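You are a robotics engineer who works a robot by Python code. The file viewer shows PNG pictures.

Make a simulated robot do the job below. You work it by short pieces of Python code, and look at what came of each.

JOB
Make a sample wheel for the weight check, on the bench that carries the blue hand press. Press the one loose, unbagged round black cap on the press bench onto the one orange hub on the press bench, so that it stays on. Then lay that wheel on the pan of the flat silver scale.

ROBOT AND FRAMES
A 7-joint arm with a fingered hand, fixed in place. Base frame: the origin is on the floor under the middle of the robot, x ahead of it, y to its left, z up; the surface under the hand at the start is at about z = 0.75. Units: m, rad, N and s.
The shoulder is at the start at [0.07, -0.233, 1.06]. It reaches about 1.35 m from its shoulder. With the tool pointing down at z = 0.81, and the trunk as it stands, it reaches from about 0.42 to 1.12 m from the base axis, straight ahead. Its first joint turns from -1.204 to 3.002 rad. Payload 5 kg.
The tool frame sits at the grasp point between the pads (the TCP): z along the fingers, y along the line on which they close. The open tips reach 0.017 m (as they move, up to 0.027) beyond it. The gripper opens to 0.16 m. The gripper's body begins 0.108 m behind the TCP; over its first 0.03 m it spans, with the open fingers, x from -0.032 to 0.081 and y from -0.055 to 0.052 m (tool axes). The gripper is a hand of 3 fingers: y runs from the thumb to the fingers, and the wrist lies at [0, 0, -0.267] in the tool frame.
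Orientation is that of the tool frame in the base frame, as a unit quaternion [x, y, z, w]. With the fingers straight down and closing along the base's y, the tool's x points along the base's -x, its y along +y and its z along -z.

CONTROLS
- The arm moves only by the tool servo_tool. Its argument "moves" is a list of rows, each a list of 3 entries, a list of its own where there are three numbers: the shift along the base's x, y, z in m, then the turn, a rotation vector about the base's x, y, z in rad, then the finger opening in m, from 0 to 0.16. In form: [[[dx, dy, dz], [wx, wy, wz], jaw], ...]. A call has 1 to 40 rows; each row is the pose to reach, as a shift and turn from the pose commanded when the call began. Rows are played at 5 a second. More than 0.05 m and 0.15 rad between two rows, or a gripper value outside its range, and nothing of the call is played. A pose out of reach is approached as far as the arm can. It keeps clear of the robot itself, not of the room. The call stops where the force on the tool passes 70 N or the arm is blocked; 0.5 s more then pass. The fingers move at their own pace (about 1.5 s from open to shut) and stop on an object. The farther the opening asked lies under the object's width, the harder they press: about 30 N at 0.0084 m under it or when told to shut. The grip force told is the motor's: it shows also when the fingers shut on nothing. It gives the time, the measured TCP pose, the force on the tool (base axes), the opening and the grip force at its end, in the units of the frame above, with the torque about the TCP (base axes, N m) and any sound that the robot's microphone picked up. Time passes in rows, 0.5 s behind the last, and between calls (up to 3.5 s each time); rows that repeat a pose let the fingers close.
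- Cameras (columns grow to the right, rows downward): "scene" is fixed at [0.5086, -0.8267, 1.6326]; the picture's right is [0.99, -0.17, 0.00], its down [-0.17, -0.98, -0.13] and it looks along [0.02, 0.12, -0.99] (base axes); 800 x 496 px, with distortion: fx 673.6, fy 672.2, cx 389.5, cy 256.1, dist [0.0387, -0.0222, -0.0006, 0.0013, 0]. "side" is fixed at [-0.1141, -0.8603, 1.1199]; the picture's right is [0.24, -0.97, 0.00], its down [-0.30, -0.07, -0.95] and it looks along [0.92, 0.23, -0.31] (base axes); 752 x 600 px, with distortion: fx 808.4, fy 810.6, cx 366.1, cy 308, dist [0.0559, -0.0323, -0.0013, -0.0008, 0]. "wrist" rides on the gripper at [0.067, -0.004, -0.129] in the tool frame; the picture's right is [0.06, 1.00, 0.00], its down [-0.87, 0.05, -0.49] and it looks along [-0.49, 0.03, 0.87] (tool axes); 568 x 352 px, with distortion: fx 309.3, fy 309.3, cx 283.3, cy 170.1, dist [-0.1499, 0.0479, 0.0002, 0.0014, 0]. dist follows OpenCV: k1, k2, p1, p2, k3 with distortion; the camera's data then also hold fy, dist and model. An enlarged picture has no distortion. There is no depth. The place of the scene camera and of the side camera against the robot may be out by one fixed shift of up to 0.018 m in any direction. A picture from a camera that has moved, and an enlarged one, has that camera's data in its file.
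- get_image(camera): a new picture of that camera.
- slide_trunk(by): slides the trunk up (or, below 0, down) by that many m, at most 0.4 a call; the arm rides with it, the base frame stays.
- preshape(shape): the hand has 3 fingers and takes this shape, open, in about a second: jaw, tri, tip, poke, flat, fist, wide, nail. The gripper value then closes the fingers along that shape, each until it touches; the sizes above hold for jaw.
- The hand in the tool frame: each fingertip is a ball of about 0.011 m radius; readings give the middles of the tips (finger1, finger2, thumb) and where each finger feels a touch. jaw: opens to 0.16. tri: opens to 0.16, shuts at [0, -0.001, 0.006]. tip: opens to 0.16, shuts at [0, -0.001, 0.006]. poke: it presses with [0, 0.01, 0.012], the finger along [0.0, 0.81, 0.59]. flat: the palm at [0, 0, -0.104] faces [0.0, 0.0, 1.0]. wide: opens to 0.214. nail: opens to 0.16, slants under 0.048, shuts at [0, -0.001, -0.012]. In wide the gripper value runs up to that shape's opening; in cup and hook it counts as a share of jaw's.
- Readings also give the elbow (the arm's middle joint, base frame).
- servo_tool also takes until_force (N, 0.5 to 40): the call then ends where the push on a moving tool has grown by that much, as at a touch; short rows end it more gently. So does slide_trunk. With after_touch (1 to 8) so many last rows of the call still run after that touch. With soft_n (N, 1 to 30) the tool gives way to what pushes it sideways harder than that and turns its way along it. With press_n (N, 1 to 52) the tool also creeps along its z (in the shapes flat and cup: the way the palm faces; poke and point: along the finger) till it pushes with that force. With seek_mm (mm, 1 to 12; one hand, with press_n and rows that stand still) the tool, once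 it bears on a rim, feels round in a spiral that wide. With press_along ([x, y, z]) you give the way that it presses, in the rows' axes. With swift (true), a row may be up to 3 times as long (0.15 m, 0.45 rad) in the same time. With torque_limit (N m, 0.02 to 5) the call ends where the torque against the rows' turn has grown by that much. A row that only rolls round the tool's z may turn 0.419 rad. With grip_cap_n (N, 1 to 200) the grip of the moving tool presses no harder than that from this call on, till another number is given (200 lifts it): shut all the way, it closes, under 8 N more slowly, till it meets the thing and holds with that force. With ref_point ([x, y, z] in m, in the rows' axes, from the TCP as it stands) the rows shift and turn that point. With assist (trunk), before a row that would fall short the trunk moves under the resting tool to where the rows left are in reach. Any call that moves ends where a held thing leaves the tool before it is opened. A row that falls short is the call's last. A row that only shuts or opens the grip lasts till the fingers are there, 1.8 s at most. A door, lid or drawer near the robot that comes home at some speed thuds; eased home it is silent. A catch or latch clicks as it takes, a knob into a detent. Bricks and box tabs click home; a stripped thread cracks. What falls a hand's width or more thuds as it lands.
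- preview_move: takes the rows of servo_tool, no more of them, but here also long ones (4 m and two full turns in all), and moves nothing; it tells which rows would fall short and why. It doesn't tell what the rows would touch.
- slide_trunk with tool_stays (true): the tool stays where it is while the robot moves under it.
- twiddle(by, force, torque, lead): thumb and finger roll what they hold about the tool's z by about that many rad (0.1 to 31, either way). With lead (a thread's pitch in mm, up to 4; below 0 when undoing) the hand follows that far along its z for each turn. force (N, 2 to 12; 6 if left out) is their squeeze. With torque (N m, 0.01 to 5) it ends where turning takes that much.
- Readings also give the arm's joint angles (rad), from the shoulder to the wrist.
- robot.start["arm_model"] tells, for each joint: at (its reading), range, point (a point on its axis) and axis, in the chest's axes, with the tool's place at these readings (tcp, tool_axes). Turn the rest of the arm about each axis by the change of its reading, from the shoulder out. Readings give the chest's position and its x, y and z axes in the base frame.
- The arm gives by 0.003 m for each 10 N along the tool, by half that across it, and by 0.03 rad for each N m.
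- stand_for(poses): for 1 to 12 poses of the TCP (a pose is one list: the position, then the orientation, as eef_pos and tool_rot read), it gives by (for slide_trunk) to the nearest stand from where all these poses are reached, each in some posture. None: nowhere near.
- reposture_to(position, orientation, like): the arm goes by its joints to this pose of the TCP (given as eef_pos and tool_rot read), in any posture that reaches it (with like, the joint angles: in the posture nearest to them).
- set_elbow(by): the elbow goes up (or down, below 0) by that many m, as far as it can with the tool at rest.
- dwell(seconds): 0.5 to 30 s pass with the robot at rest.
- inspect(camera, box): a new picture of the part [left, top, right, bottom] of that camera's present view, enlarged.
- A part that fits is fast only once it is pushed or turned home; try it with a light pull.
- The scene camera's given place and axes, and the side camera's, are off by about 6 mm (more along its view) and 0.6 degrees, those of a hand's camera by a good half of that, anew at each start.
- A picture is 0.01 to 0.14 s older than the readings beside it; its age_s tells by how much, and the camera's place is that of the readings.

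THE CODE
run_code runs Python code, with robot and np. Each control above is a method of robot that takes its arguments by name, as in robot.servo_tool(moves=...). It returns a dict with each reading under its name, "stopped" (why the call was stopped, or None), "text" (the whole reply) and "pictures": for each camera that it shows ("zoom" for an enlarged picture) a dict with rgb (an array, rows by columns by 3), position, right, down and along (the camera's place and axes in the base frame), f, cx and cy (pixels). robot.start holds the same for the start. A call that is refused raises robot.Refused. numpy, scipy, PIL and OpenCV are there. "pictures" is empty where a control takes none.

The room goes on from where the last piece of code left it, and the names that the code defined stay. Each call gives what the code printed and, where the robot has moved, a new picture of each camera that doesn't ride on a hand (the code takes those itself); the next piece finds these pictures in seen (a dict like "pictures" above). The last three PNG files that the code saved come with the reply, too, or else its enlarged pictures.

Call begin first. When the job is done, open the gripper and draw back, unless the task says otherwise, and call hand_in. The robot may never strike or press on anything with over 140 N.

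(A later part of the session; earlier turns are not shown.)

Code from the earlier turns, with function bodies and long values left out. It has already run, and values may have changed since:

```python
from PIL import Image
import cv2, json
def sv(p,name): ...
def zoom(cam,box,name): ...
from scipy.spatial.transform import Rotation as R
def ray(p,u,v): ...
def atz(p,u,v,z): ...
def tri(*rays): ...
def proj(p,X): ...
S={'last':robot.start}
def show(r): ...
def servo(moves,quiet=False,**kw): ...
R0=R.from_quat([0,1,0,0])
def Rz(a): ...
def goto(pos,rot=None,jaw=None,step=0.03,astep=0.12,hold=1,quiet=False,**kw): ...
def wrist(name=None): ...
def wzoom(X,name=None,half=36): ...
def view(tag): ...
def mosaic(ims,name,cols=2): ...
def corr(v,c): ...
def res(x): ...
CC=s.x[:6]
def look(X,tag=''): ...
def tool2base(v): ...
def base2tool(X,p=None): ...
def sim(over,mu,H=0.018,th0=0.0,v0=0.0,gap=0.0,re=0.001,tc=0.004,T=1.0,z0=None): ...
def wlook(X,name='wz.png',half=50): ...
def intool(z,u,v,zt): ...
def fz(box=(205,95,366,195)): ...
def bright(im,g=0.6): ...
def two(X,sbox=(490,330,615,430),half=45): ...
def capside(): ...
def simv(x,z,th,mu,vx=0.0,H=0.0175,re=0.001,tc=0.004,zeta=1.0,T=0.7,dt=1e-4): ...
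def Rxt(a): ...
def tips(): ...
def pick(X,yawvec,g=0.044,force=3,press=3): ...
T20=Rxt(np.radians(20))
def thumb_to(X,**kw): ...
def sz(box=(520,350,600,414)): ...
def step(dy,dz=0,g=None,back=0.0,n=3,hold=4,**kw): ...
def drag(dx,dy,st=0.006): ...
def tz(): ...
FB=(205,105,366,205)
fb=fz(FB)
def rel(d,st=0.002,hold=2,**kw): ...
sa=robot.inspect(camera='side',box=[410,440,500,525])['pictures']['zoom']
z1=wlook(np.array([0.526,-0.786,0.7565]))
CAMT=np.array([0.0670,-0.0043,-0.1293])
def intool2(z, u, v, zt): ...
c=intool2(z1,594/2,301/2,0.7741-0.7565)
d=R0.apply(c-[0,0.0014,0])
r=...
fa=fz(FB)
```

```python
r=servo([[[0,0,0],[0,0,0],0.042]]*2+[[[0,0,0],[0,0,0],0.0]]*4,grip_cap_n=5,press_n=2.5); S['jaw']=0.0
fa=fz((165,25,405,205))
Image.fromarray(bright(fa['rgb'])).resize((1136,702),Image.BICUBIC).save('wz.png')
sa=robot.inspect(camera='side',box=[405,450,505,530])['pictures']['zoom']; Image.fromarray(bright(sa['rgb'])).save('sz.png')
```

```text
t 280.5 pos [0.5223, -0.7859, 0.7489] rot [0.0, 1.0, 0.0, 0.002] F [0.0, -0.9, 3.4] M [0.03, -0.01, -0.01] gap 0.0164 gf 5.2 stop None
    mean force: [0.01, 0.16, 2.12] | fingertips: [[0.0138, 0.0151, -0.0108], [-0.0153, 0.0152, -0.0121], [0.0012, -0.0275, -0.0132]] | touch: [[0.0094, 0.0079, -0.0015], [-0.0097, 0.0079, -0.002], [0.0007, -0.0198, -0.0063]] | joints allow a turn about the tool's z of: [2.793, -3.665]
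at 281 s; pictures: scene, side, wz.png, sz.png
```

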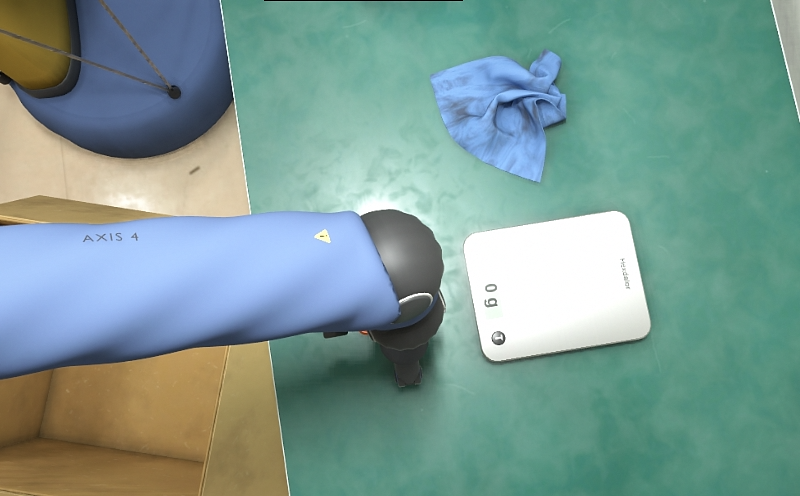

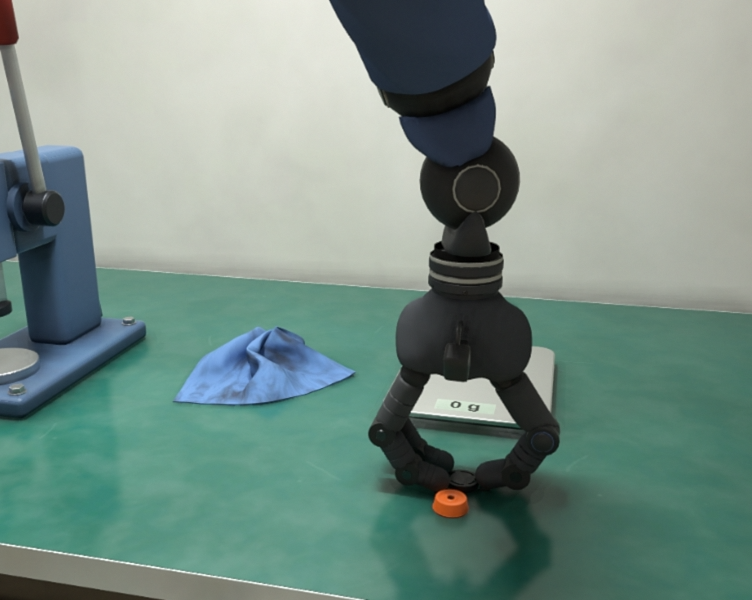

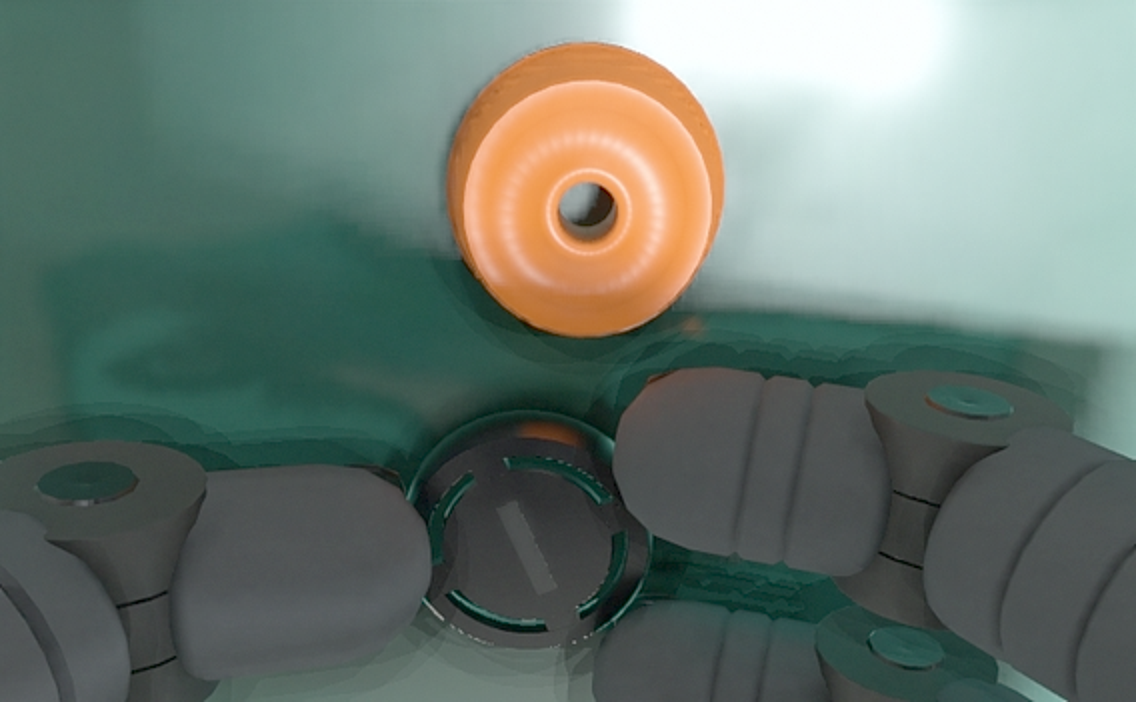

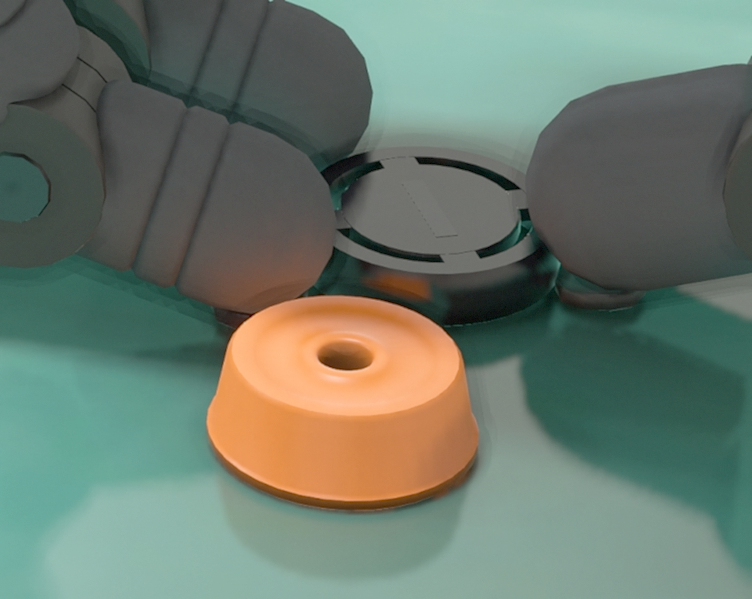

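```python
c=intool2(fa,527/2,548/2,-0.0072); print(c)
d=R0.apply(c-[0,0.0012,0])
r=servo([[[0,0,0.0015],[0,0,0],0.0],[[0,0,0.0015],[0,0,0],0.03]][1:]+[[[0,0,0.0015],[0,0,0],0.042]]*2+[[[d[0],d[1],0.002],[0,0,0],0.042]]*3)
r=servo([[[0,0,-0.0006*i],[0,0,0],0.042] for i in range(1,9)],until_force=2.5)
r=servo([[[0,0,0],[0,0,0],0.0]]*5,grip_cap_n=5,press_n=1.5); S['jaw']=0.0
fa=fz((165,25,405,205))
Image.fromarray(bright(fa['rgb'])).resize((1136,702),Image.BICUBIC).save('wz.png')
sa=robot.inspect(camera='side',box=[405,450,505,530])['pictures']['zoom']; Image.fromarray(bright(sa['rgb'])).save('sz.png')
```

```text
[-2.99563109e-05 -3.65071761e-03 -7.20000000e-03]
t 282.8 pos [0.5225, -0.7912, 0.7504] rot [-0.001, 1.0, 0.0, 0.001] F [0.4, 0.1, 0.6] M [0.0, -0.03, -0.04] gap 0.0406 gf 0.0 stop None
    mean force: [0.23, -0.12, 0.27] | fingertips: [[0.015, 0.0311, -0.0123], [-0.0149, 0.0309, -0.0126], [-0.0007, -0.0345, -0.0129]] | joints allow a turn about the tool's z of: [2.793, -3.665]
t 284.4 pos [0.5212, -0.7911, 0.7486] rot [-0.001, 1.0, 0.001, 0.002] F [0.7, 0.0, 1.7] M [0.01, -0.01, -0.03] gap 0.0417 gf 0.0 stop stopped in row 5: the force on the tool changed by as much as was asked; the commanded pose now lies on the row's line, as far along as the tool got
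    fingertips: [[0.0153, 0.0314, -0.0116], [-0.0157, 0.032, -0.0119], [0.0007, -0.0335, -0.0131]] | touch: [-, [-0.0123, 0.0261, -0.0006], -] | joints allow a turn about the tool's z of: [2.793, -3.665] | stopped in row 5: the force on the tool changed by as much as was asked; the commanded pose now lies on the row's line, as far along as the tool got
t 286.6 pos [0.5212, -0.7906, 0.7485] rot [-0.001, 1.0, 0.0, 0.002] F [0.0, -0.1, 1.9] M [0.0, -0.02, 0.0] gap 0.0187 gf 5.2 stop None
    mean force: [0.06, -0.19, 1.42] | fingertips: [[0.014, 0.0191, -0.0121], [-0.0151, 0.019, -0.011], [0.0005, -0.0232, -0.0131]] | touch: [[0.0093, 0.0121, -0.0017], [-0.0084, 0.0118, -0.0028], [0.0002, -0.0145, -0.0069]] | joints allow a turn about the tool's z of: [2.793, -3.665]
at 287 s; pictures: scene, side, wz.png, sz.png
```

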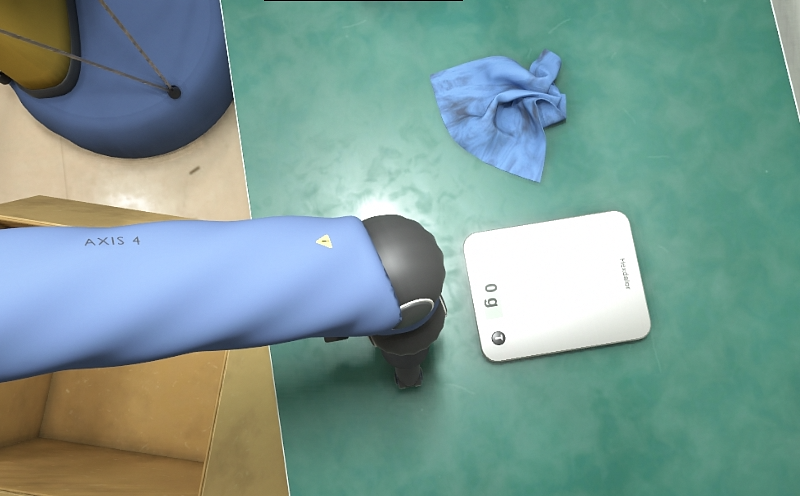

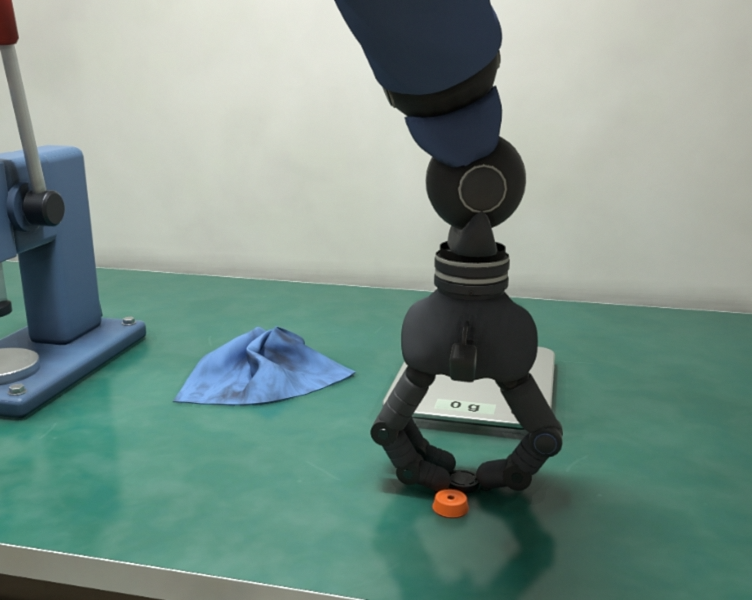

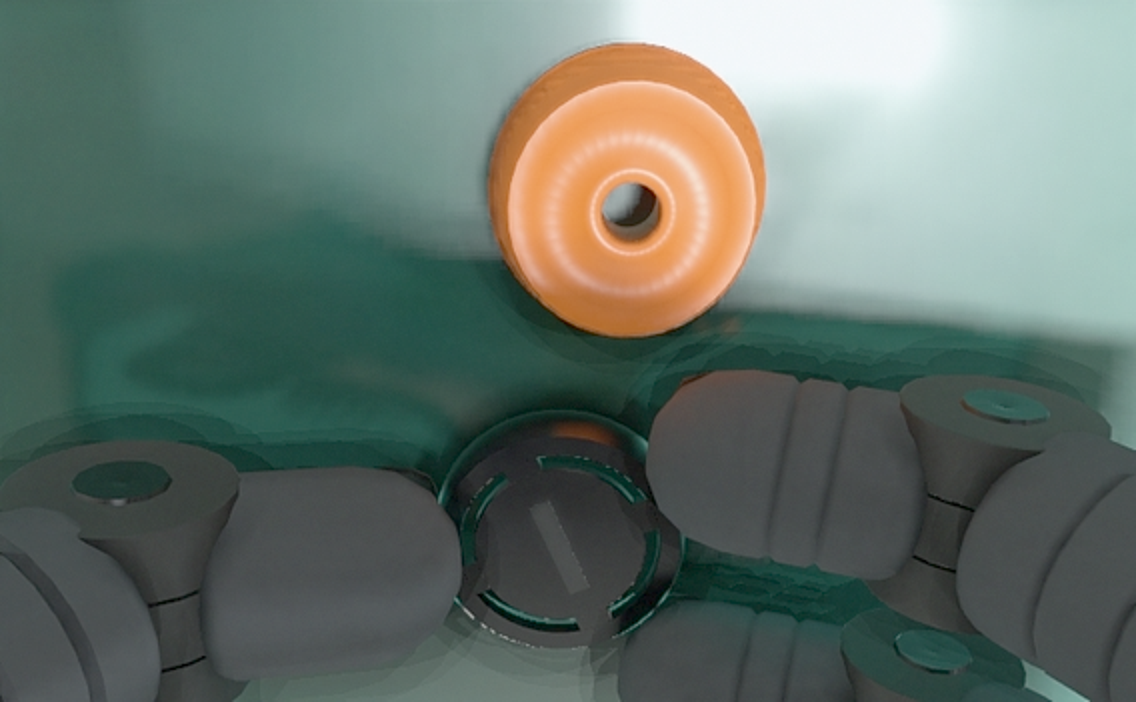

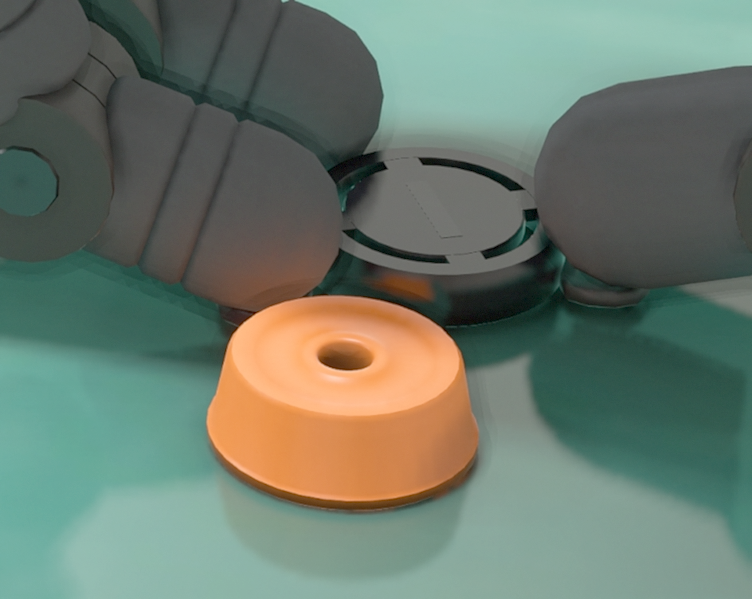

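```python
for zt in (0.001,0,-0.001):
    c=intool2(fa,561/2,547/2,zt-0.0072); h=intool2(fa,631/2,211/2,zt-0.0112); print(c.round(4),h.round(4),R0.apply(h-c).round(4))
cs=atz(sa,434,209,0.7562); hs=atz(sa,345,353,0.7602); print(cs,hs,hs-cs)
a,_=tri(ray(sa,434,209),ray(corr(fa,CC),561/2,547/2)); b,_=tri(ray(sa,345,353),ray(corr(fa,CC),631/2,211/2)); print(a,b,b-a)
```

```text
[-0.0001  0.0005 -0.0062] [ 0.0407  0.005  -0.0102] [-0.0408  0.0045  0.004 ]
[ 0.0004  0.0005 -0.0072] [ 0.0409  0.0049 -0.0112] [-0.0404  0.0045  0.004 ]
[ 0.001   0.0005 -0.0082] [ 0.0411  0.0049 -0.0122] [-0.0401  0.0044  0.004 ]
[ 0.52591299 -0.79279511  0.7562    ] [ 0.48478747 -0.78788673  0.7602    ] [-0.04112552  0.00490838  0.004     ]
[ 0.52044444 -0.79241159  0.7592097 ] [ 0.48085752 -0.78775641  0.76256097] [-0.03958691  0.00465517  0.00335126]
at 287 s; pictures: none, as the robot has not moved
```

```python
D=np.array([-0.0404,0.0046])
rows=[(0,0.005),(0.04,0.0125),(0.3,0.0155),(0.65,0.0158),(0.92,0.0158),(1,0.0155),(1,0.013),(1,0.0103)]
r=servo([[[D[0]*f,D[1]*f,h],[0,0,0],0.0] for f,h in rows])
fa=fz((205,95,366,205))
Image.fromarray(bright(fa['rgb'])).resize((1136,702),Image.BICUBIC).save('wz.png')
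sa=robot.inspect(camera='side',box=[410,465,490,529])['pictures']['zoom']; Image.fromarray(bright(sa['rgb'])).save('sz.png')
```

```text
t 288.4 pos [0.4815, -0.7869, 0.7595] rot [0.0, 1.0, 0.0, 0.001] F [0.1, 1.0, 0.0] M [-0.01, -0.04, 0.0] gap 0.018 gf 4.6 stop None
    fingertips: [[0.014, 0.0191, -0.0121], [-0.0156, 0.0178, -0.0111], [0.0005, -0.0232, -0.0131]] | touch: [[0.0095, 0.0119, -0.0015], [-0.0088, 0.0117, -0.0014], [0.0006, -0.0151, -0.0027]] | joints allow a turn about the tool's z of: [2.793, -3.491]
at 288 s; pictures: scene, side, wz.png, sz.png
```

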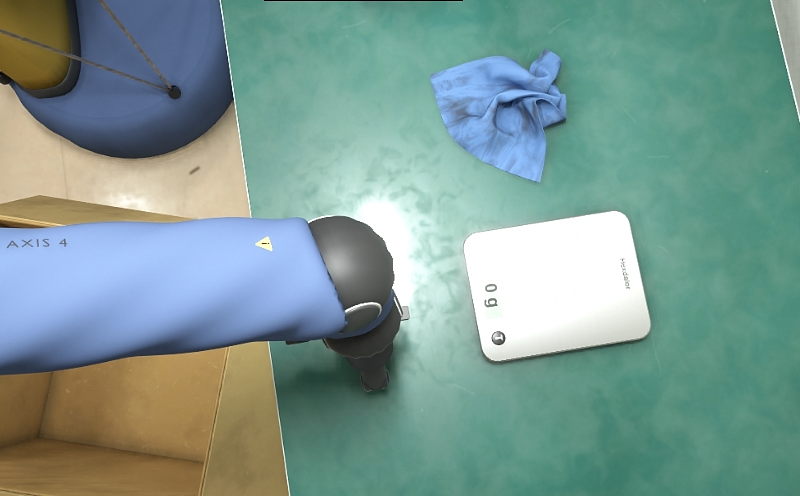

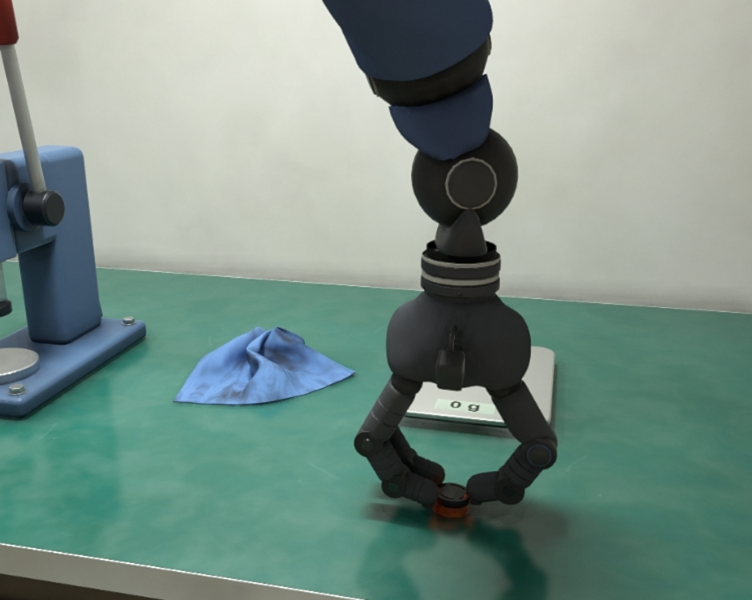

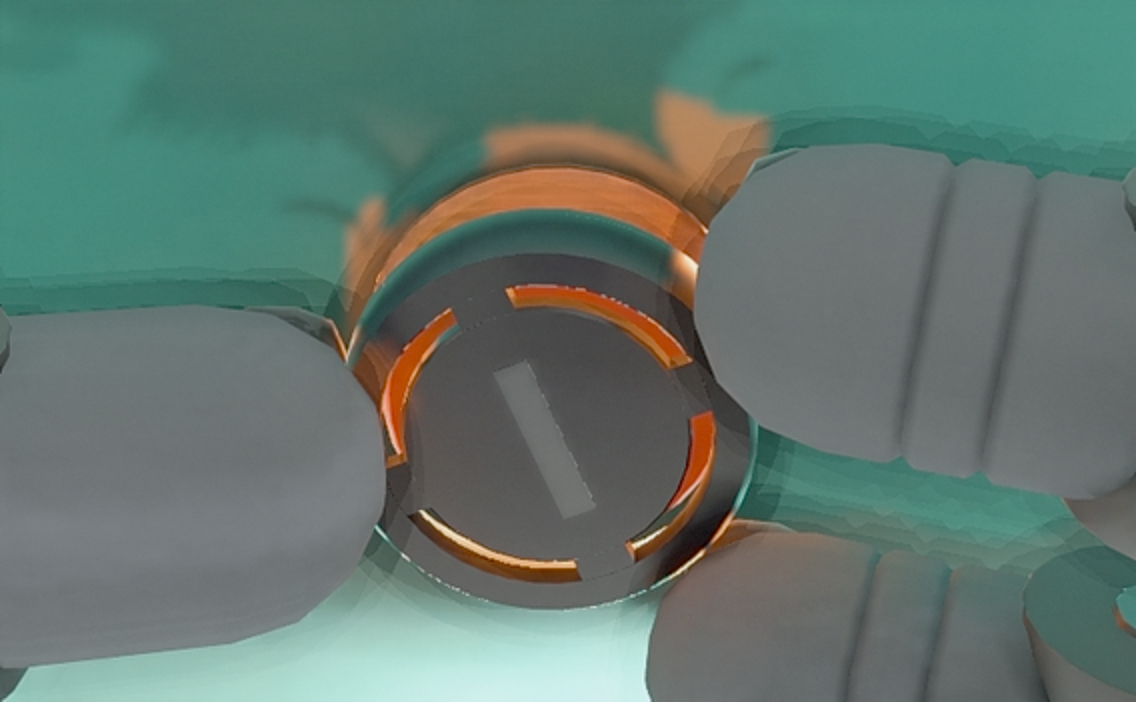

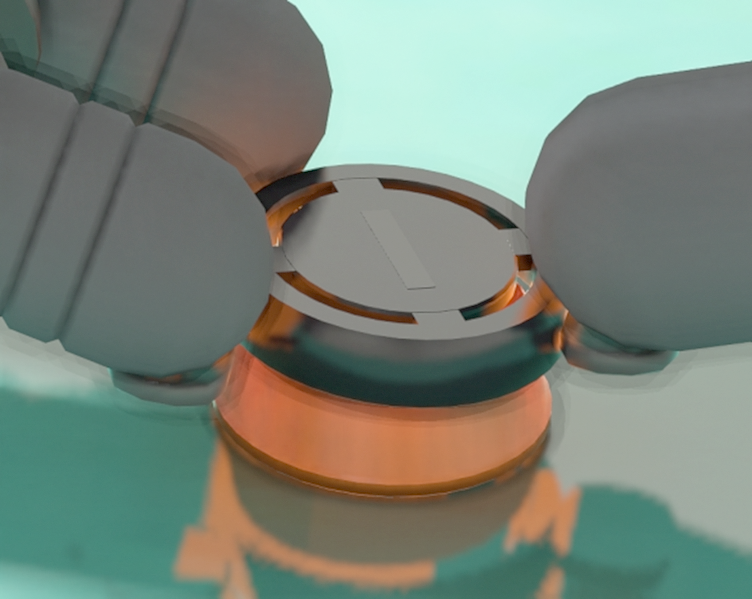

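```python
c=intool2(fa,545/2,439/2,-0.0066); e=intool2(fa,565/2,167/2,0.0100-0.001); print(c,e-[0.0148,0,0])
r=servo([[[0,0.0007,-0.0003],[0,0,0],0.0]]+[[[0,0.0007,-0.0003-0.0007*i],[0,0,0],0.0] for i in range(1,11)],until_force=3)
fa=fz((205,95,366,205))
Image.fromarray(bright(fa['rgb'])).resize((1136,702),Image.BICUBIC).save('wz.png')
sa=robot.inspect(camera='side',box=[410,465,490,529])['pictures']['zoom']; Image.fromarray(bright(sa['rgb'])).save('sz.png')
```

```text
[ 0.00020373  0.00031379 -0.0066    ] [4.87977360e-05 8.56878688e-04 9.00000000e-03]
t 290.1 pos [0.4809, -0.7845, 0.7574] rot [-0.001, 1.0, 0.0, 0.001] F [-0.3, -1.0, 0.0] M [-0.01, 0.0, -0.02] gap 0.0181 gf 4.7 stop stopped in row 6: the force on the tool changed by as much as was asked; the commanded pose now lies on the row's line, as far along as the tool got
    fingertips: [[0.014, 0.0191, -0.0121], [-0.0156, 0.0178, -0.0111], [0.0005, -0.0232, -0.0131]] | touch: [[0.0093, 0.012, -0.0026], [-0.0091, 0.0117, -0.0021], [0.0001, -0.0155, -0.0039]] | joints allow a turn about the tool's z of: [2.793, -3.491] | stopped in row 6: the force on the tool changed by as much as was asked; the commanded pose now lies on the row's line, as far along as the tool got
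at 290 s; pictures: scene, side, wz.png, sz.png
```

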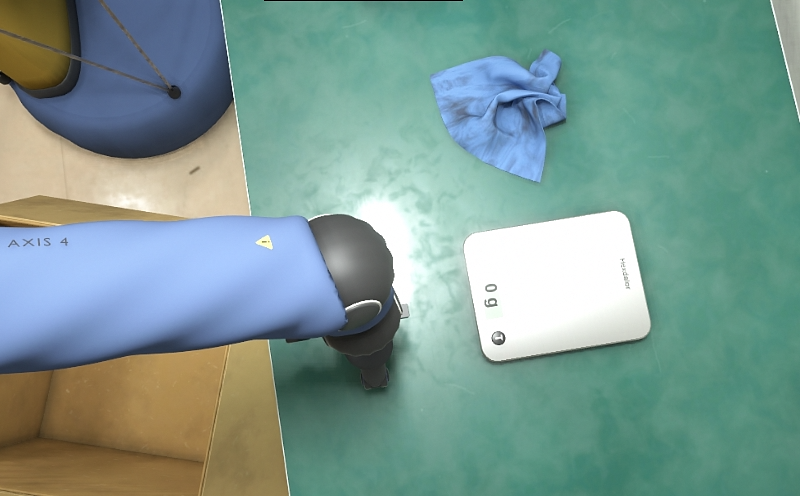

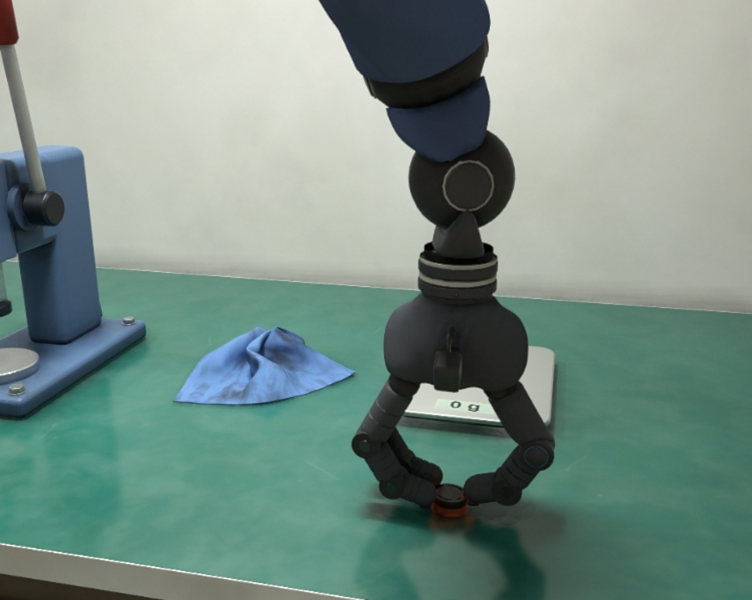

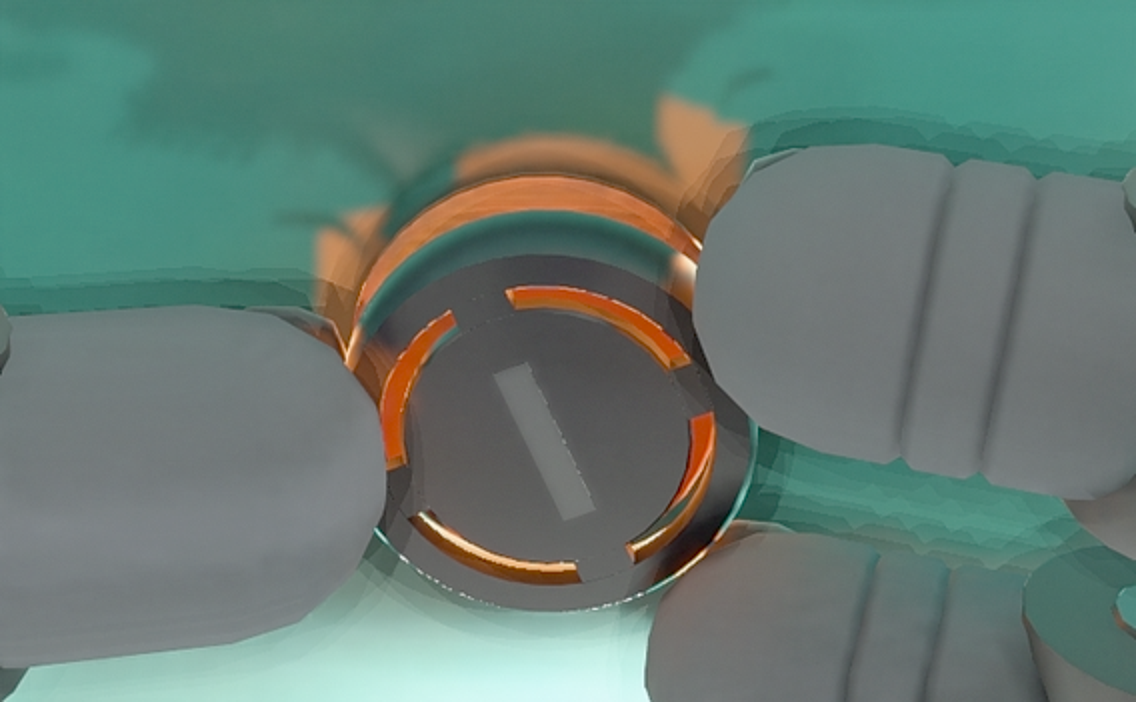

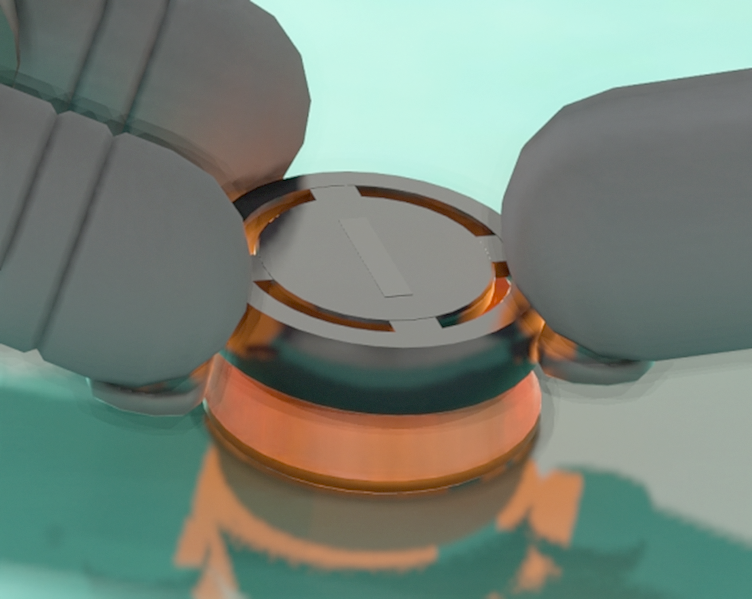

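```python
r=servo([[[0,0,0],[0,0,0],g] for g in (0.023,0.028,0.035,0.044,0.044)]); S['jaw']=0.044
r=rel([0,0,0.03],st=0.01,hold=2)
SB=(418,474,480,524)
s_loose=robot.inspect(camera='side',box=list(SB))['pictures']['zoom']; Image.fromarray(bright(s_loose['rgb'])).save('sz.png')
z1=wlook(np.array([0.4815,-0.786,0.765]))
r=rel([0,0,0.06],st=0.02,hold=0)
r=robot.preshape(shape='poke'); S['last']=r; show(r)
```

```text
t 292.8 pos [0.4809, -0.7846, 0.7575] rot [-0.001, 1.0, 0.0, 0.001] F [0.5, 0.7, -0.9] M [0.0, 0.02, -0.01] gap 0.0466 gf 0.0 stop None
    mean force: [-0.05, 0.17, 0.08] | fingertips: [[0.0157, 0.0329, -0.0119], [-0.0147, 0.0328, -0.0101], [-0.0008, -0.0339, -0.0128]] | joints allow a turn about the tool's z of: [2.793, -3.491]
t 293.9 pos [0.482, -0.7849, 0.788] rot [-0.001, 1.0, 0.0, 0.002] F [0.6, -0.8, 0.5] M [0.01, -0.01, -0.02] gap 0.0466 gf 0.0 stop None
    mean force: [0.05, -0.12, 0.2] | fingertips: [[0.0157, 0.0329, -0.0119], [-0.0147, 0.0328, -0.0101], [-0.0008, -0.0339, -0.0128]] | joints allow a turn about the tool's z of: [2.793, -3.491]
t 294.9 pos [0.4816, -0.786, 0.85] rot [-0.001, 1.0, 0.0, 0.002] F [-0.4, -0.3, -0.4] M [-0.01, -0.01, -0.01] gap 0.0466 gf 0.1 stop None
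    fingertips: [[0.0157, 0.0329, -0.0119], [-0.0147, 0.0328, -0.0101], [-0.0008, -0.0339, -0.0128]] | joints allow a turn about the tool's z of: [2.793, -3.491]
t 296.5 pos [0.4815, -0.7859, 0.8497] rot [-0.001, 1.0, 0.0, 0.001] F [-1.2, 0.0, -0.8] M [0.01, 0.02, 0.0] gap 0.0001 gf 0.1 stop None
    fingertips: [[0.0151, 0.0231, -0.0209], [-0.0151, 0.0227, -0.0202], [0.0, 0.0297, -0.0165]]
at 296 s; pictures: scene, side, sz.png, wz.png
```

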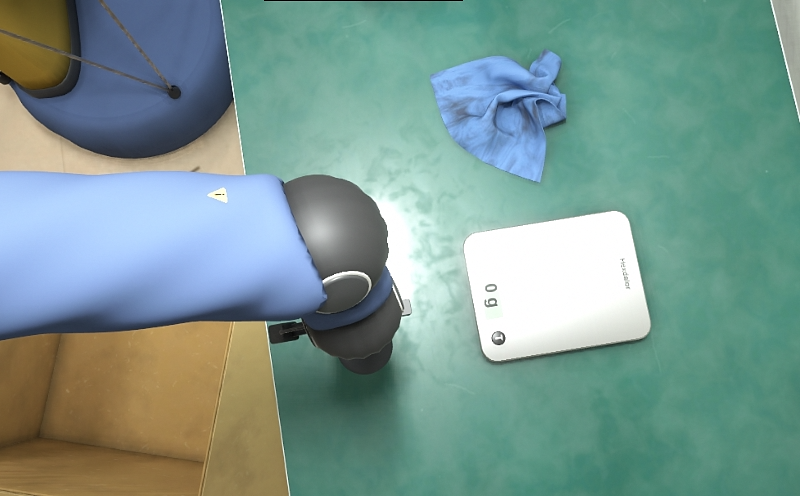

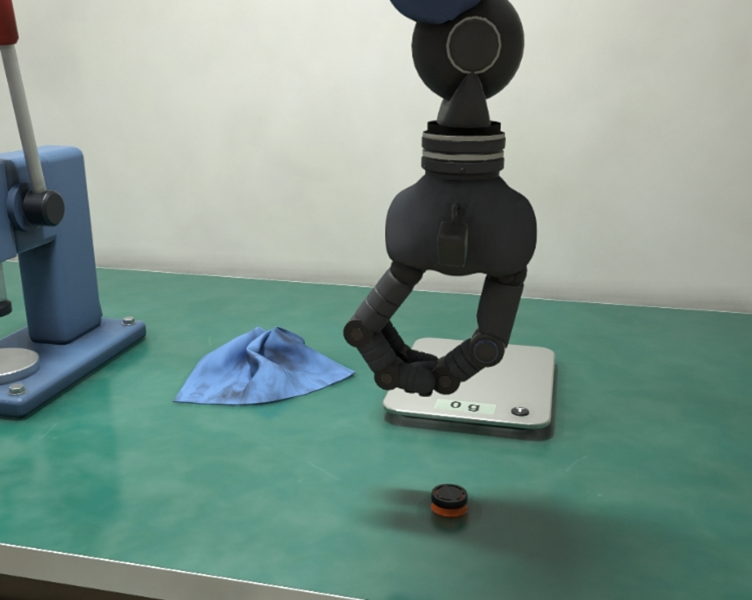

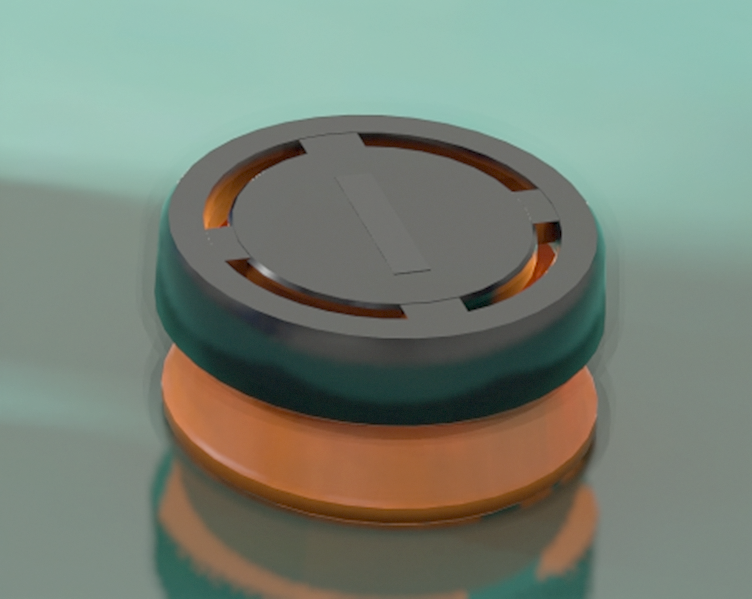

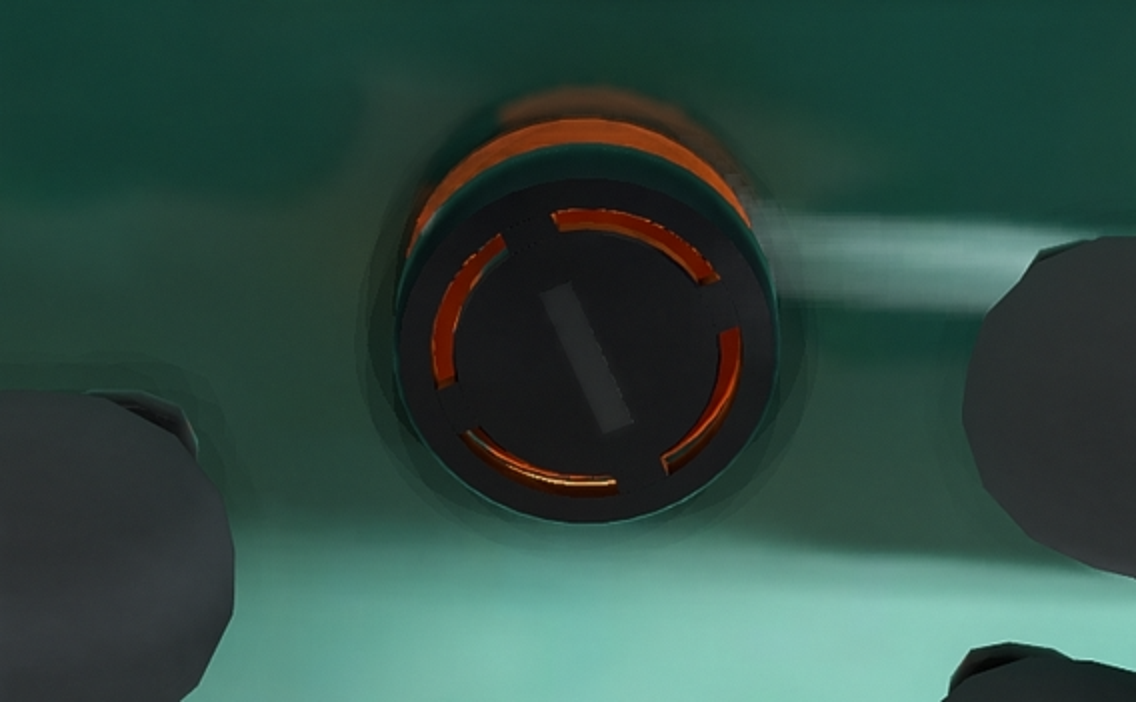

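```python
r=robot.dwell(seconds=1); S['last']=r; show(r)
a=sz((330,280,530,440)); p=wrist()
r=robot.preshape(shape='fist'); S['last']=r; r=robot.dwell(seconds=1); show(r)
b=sz((330,280,530,440)); p2=wrist()
mosaic([a,b,cv2.resize(bright(p['rgb']),(752,466)),cv2.resize(bright(p2['rgb']),(752,466))],'m.png')
```

```text
t 297.5 pos [0.4815, -0.7859, 0.8496] rot [-0.001, 1.0, 0.0, 0.001] F [0.8, -0.5, 0.2] M [0.0, 0.02, 0.01] gap 0.0001 gf 0.0 stop None
    mean force: [-0.07, -0.03, 0.1] | fingertips: [[0.0149, 0.0237, -0.0224], [-0.015, 0.0232, -0.022], [-0.0004, 0.0297, -0.0182]]
t 300.1 pos [0.4815, -0.7859, 0.8497] rot [-0.001, 1.0, 0.0, 0.001] F [0.8, 0.3, 0.0] M [-0.01, 0.02, 0.0] gap 0.0001 gf 0.0 stop None
    mean force: [0.06, -0.13, -0.06] | fingertips: [[0.0141, -0.0393, -0.0225], [-0.0144, -0.0408, -0.0233], [-0.0004, -0.0004, -0.0081]]
at 300 s; pictures: scene, side, m.png
```

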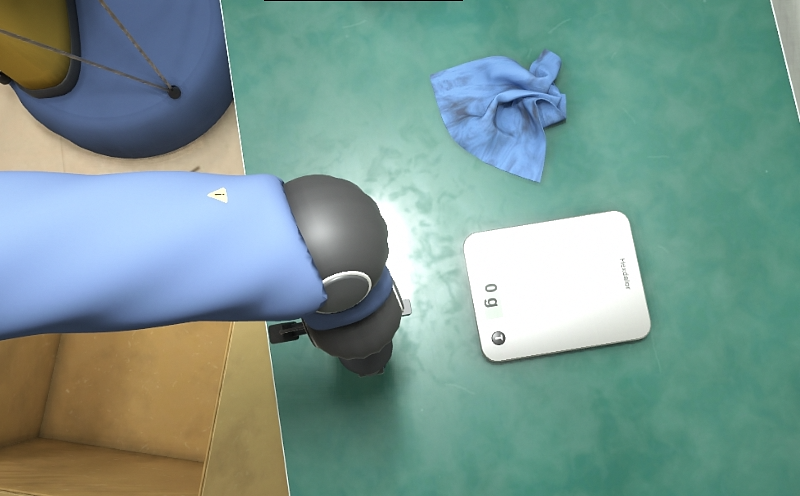

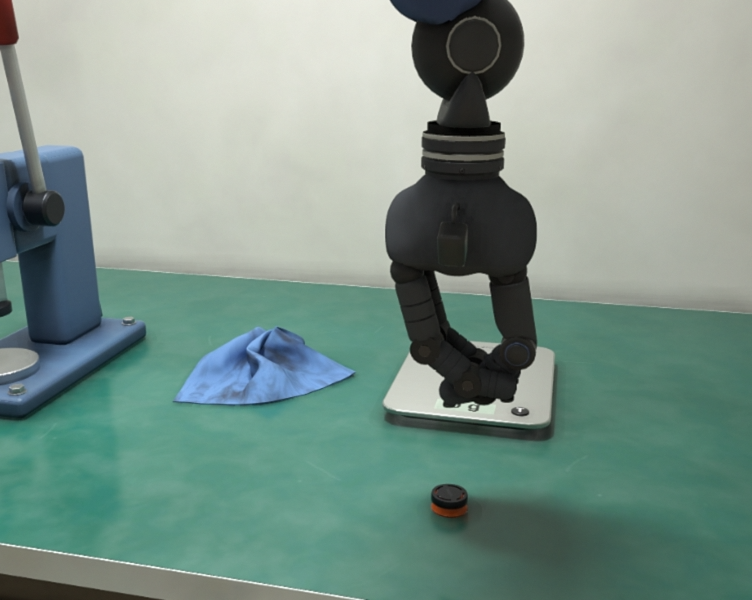

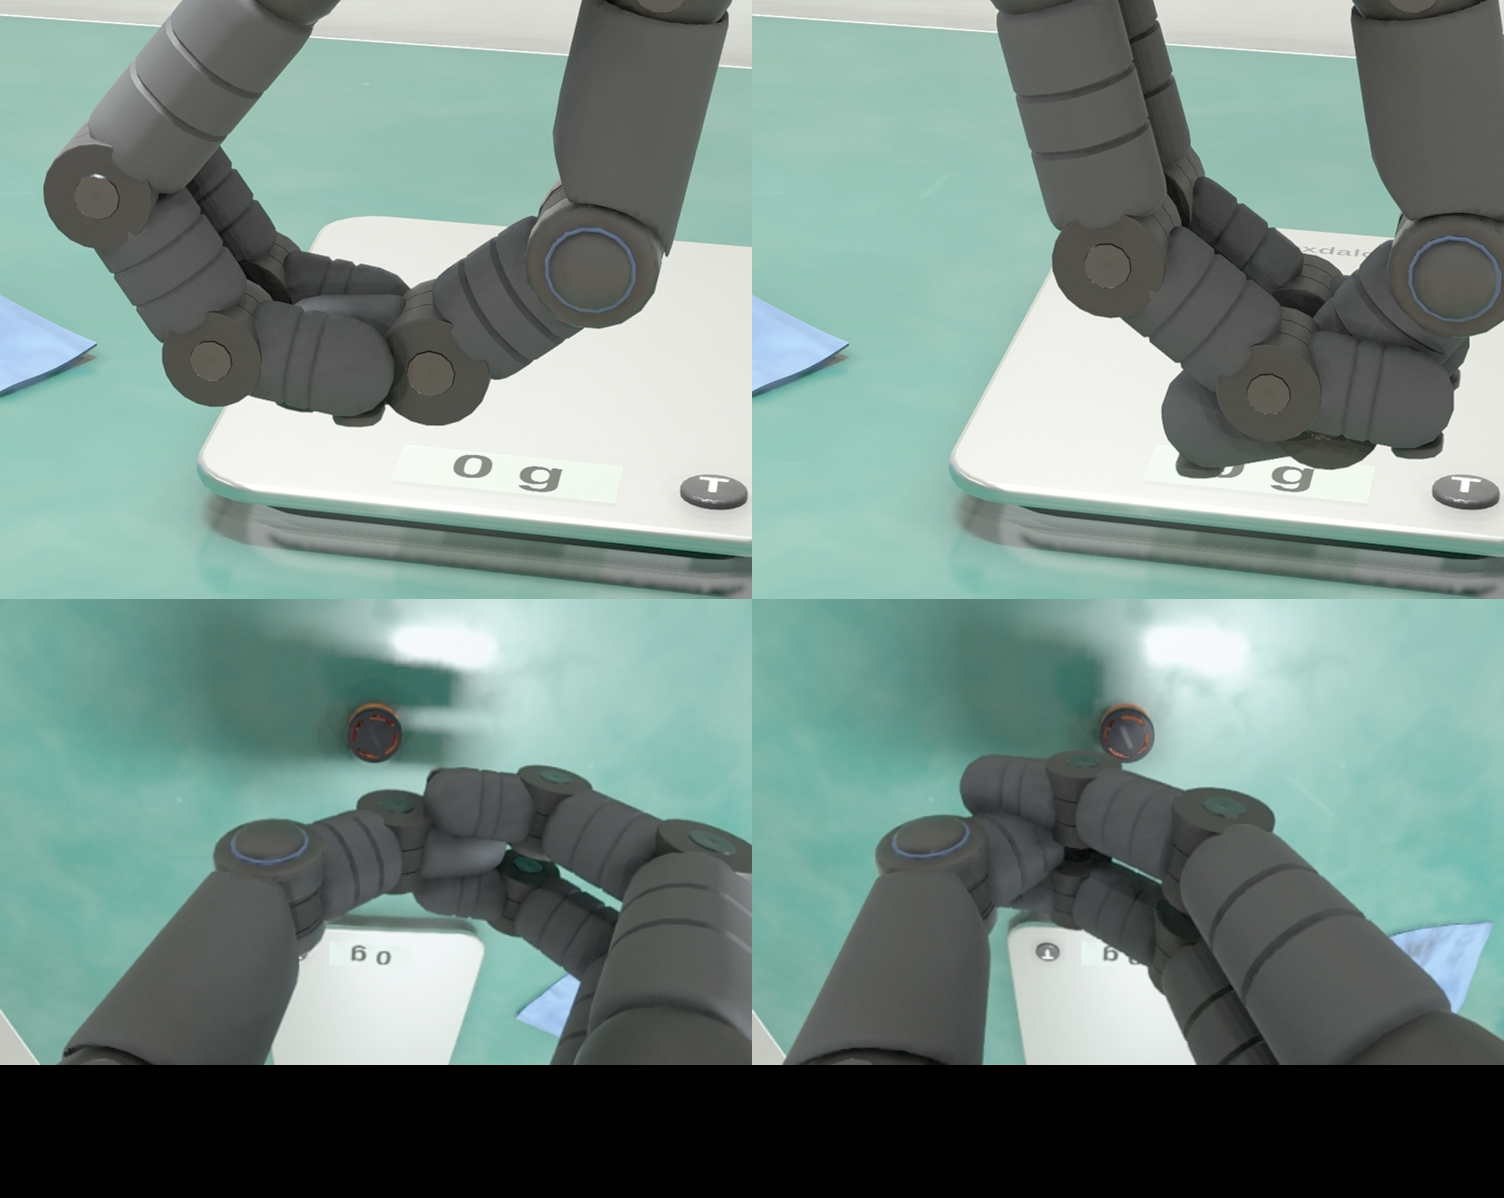

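```python
WH=atz(corr(z1,CC),587/2,357/2,0.7635); print(WH)
r=robot.preshape(shape='jaw'); S['last']=r; S['jaw']=0.16
r=goto([0.4815,-0.74,0.87],T20,jaw=0.16,hold=3,grip_cap_n=200)
r=thumb_to([WH[0],WH[1]+0.004,0.795],step=0.015,hold=3)
print(tips().round(4))
z,s=two(WH,(400,430,510,520),half=60)
```

```text
[ 0.48331859 -0.78416336  0.7635    ]
t 302.7 pos [0.4815, -0.7406, 0.869] rot [0.0, 0.985, 0.172, 0.002] F [0.5, -0.6, 0.2] M [0.02, -0.01, 0.0] gap 0.0001 gf 0.0 stop None
    mean force: [-0.05, 0.41, 0.1] | fingertips: [[0.0157, -0.0244, -0.0079], [-0.0151, -0.0258, -0.0093], [-0.0003, -0.0018, 0.0083]] | joints allow a turn about the tool's z of: [2.967, -3.665]
t 305.0 pos [0.4816, -0.7803, 0.8018] rot [0.0, 0.985, 0.175, 0.0] F [-0.8, -0.3, 0.0] M [0.01, 0.02, 0.01] gap 0.0001 gf 0.0 stop None
    mean force: [-0.19, 0.22, 0.09] | fingertips: [[0.015, -0.0253, -0.007], [-0.0155, -0.0256, -0.0079], [-0.0009, -0.0011, 0.0089]] | joints allow a turn about the tool's z of: [2.967, -3.84]
[[ 0.4666 -0.8065  0.7997]
 [ 0.4971 -0.8071  0.8004]
 [ 0.4825 -0.7783  0.7931]]
at 305 s; pictures: scene, side, m.png
```

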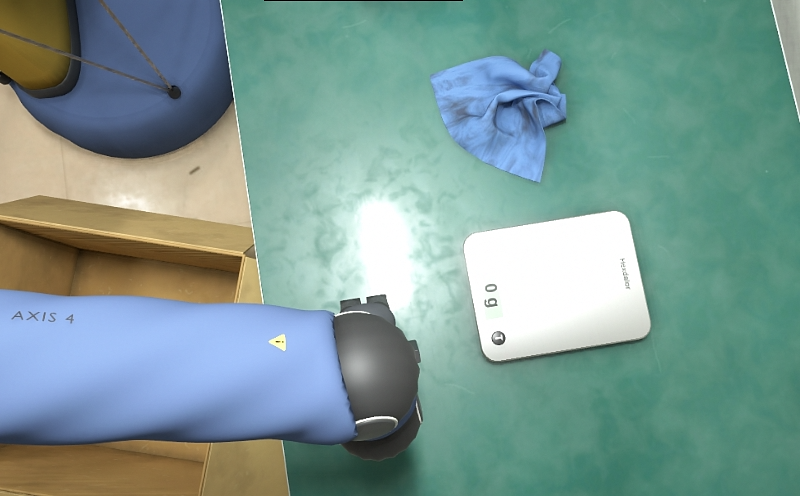

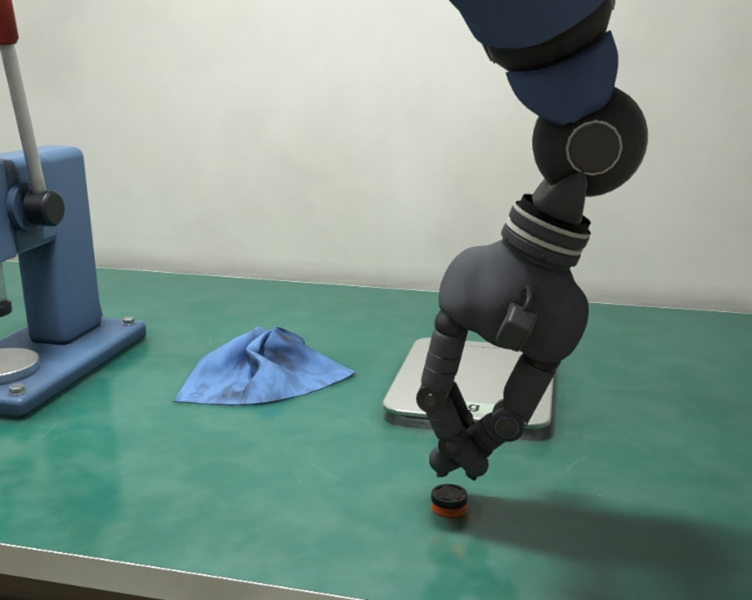

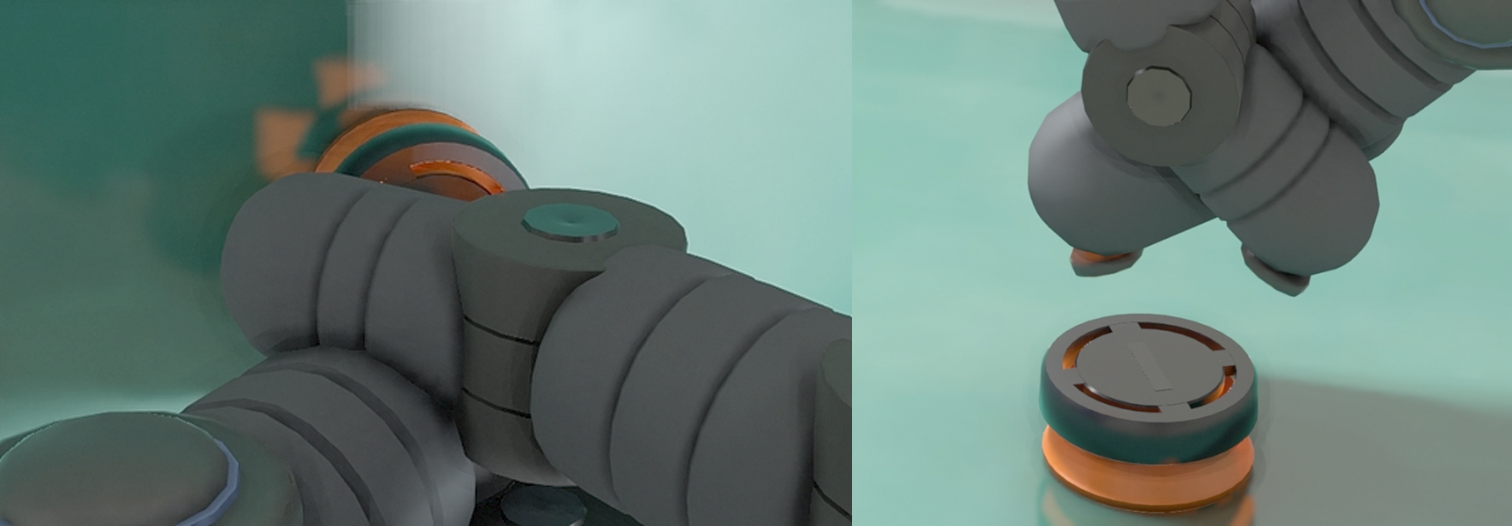

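```python
r=rel([0,0,0.09],st=0.02,hold=1)
for sh in ('flat','wide','jaw'):
    r=robot.preshape(shape=sh); S['last']=r; print(sh); show(r)
    r=robot.dwell(seconds=1.5); S['last']=r; show(r)
```

```text
t 308.8 pos [0.4851, -0.7808, 0.8911] rot [0.0, 0.985, 0.175, 0.0] F [0.1, -0.3, -0.5] M [0.0, -0.02, 0.01] gap 0.0001 gf 0.1 stop None
    fingertips: [[0.015, -0.0253, -0.007], [-0.0155, -0.0256, -0.0079], [-0.0009, -0.0011, 0.0089]] | joints allow a turn about the tool's z of: [2.967, -3.665]
flat
t 309.7 pos [0.485, -0.7806, 0.8912] rot [0.0, 0.985, 0.175, 0.0] F [-0.5, -0.3, -0.2] M [-0.02, 0.01, 0.0] gap 0.1524 gf 0.2 stop None
    fingertips: [[0.0149, -0.0149, 0.0047], [-0.0145, -0.0172, 0.004], [0.0001, 0.0021, 0.0116]]
t 311.2 pos [0.485, -0.7807, 0.8912] rot [0.0, 0.985, 0.175, 0.0] F [0.3, -0.3, 0.0] M [0.01, 0.03, 0.02] gap 0.1524 gf 0.1 stop None
    mean force: [-0.18, 0.05, 0.08] | fingertips: [[0.015, -0.0137, 0.0061], [-0.0149, -0.0178, 0.0054], [0.0001, 0.0038, 0.012]]
wide
t 312.1 pos [0.485, -0.7806, 0.8912] rot [0.0, 0.985, 0.175, 0.0] F [0.7, 0.8, -0.3] M [0.02, 0.0, -0.02] gap 0.0 gf 0.0 stop None
    fingertips: [[0.0149, 0.0062, 0.0069], [-0.0151, 0.0068, 0.0073], [0.0003, 0.0146, 0.001]]
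t 313.7 pos [0.485, -0.7807, 0.8912] rot [0.0, 0.985, 0.175, 0.0] F [0.6, 0.0, 0.3] M [0.02, 0.0, -0.01] gap 0.0 gf 0.1 stop None
    mean force: [-0.02, -0.36, 0.21] | fingertips: [[0.0152, 0.0086, 0.0057], [-0.015, 0.0082, 0.0063], [-0.0001, 0.0161, -0.0001]]
jaw
t 314.6 pos [0.485, -0.7807, 0.8912] rot [0.0, 0.985, 0.175, 0.0] F [0.5, -0.2, 0.7] M [0.01, 0.0, -0.02] gap 0.0 gf 0.1 stop None
    fingertips: [[0.0148, 0.0071, 0.0059], [-0.0157, 0.0067, 0.0061], [0.0002, 0.0157, 0.0014]]
t 316.1 pos [0.485, -0.7806, 0.8912] rot [0.0, 0.985, 0.175, 0.0] F [0.0, 1.1, -0.5] M [0.0, 0.0, 0.02] gap 0.0 gf 0.0 stop None
    mean force: [-0.06, 0.03, 0.12] | fingertips: [[0.0145, 0.0073, 0.0068], [-0.0142, 0.0071, 0.0069], [0.0002, 0.0157, 0.0014]]
at 316 s; pictures: scene, side
```

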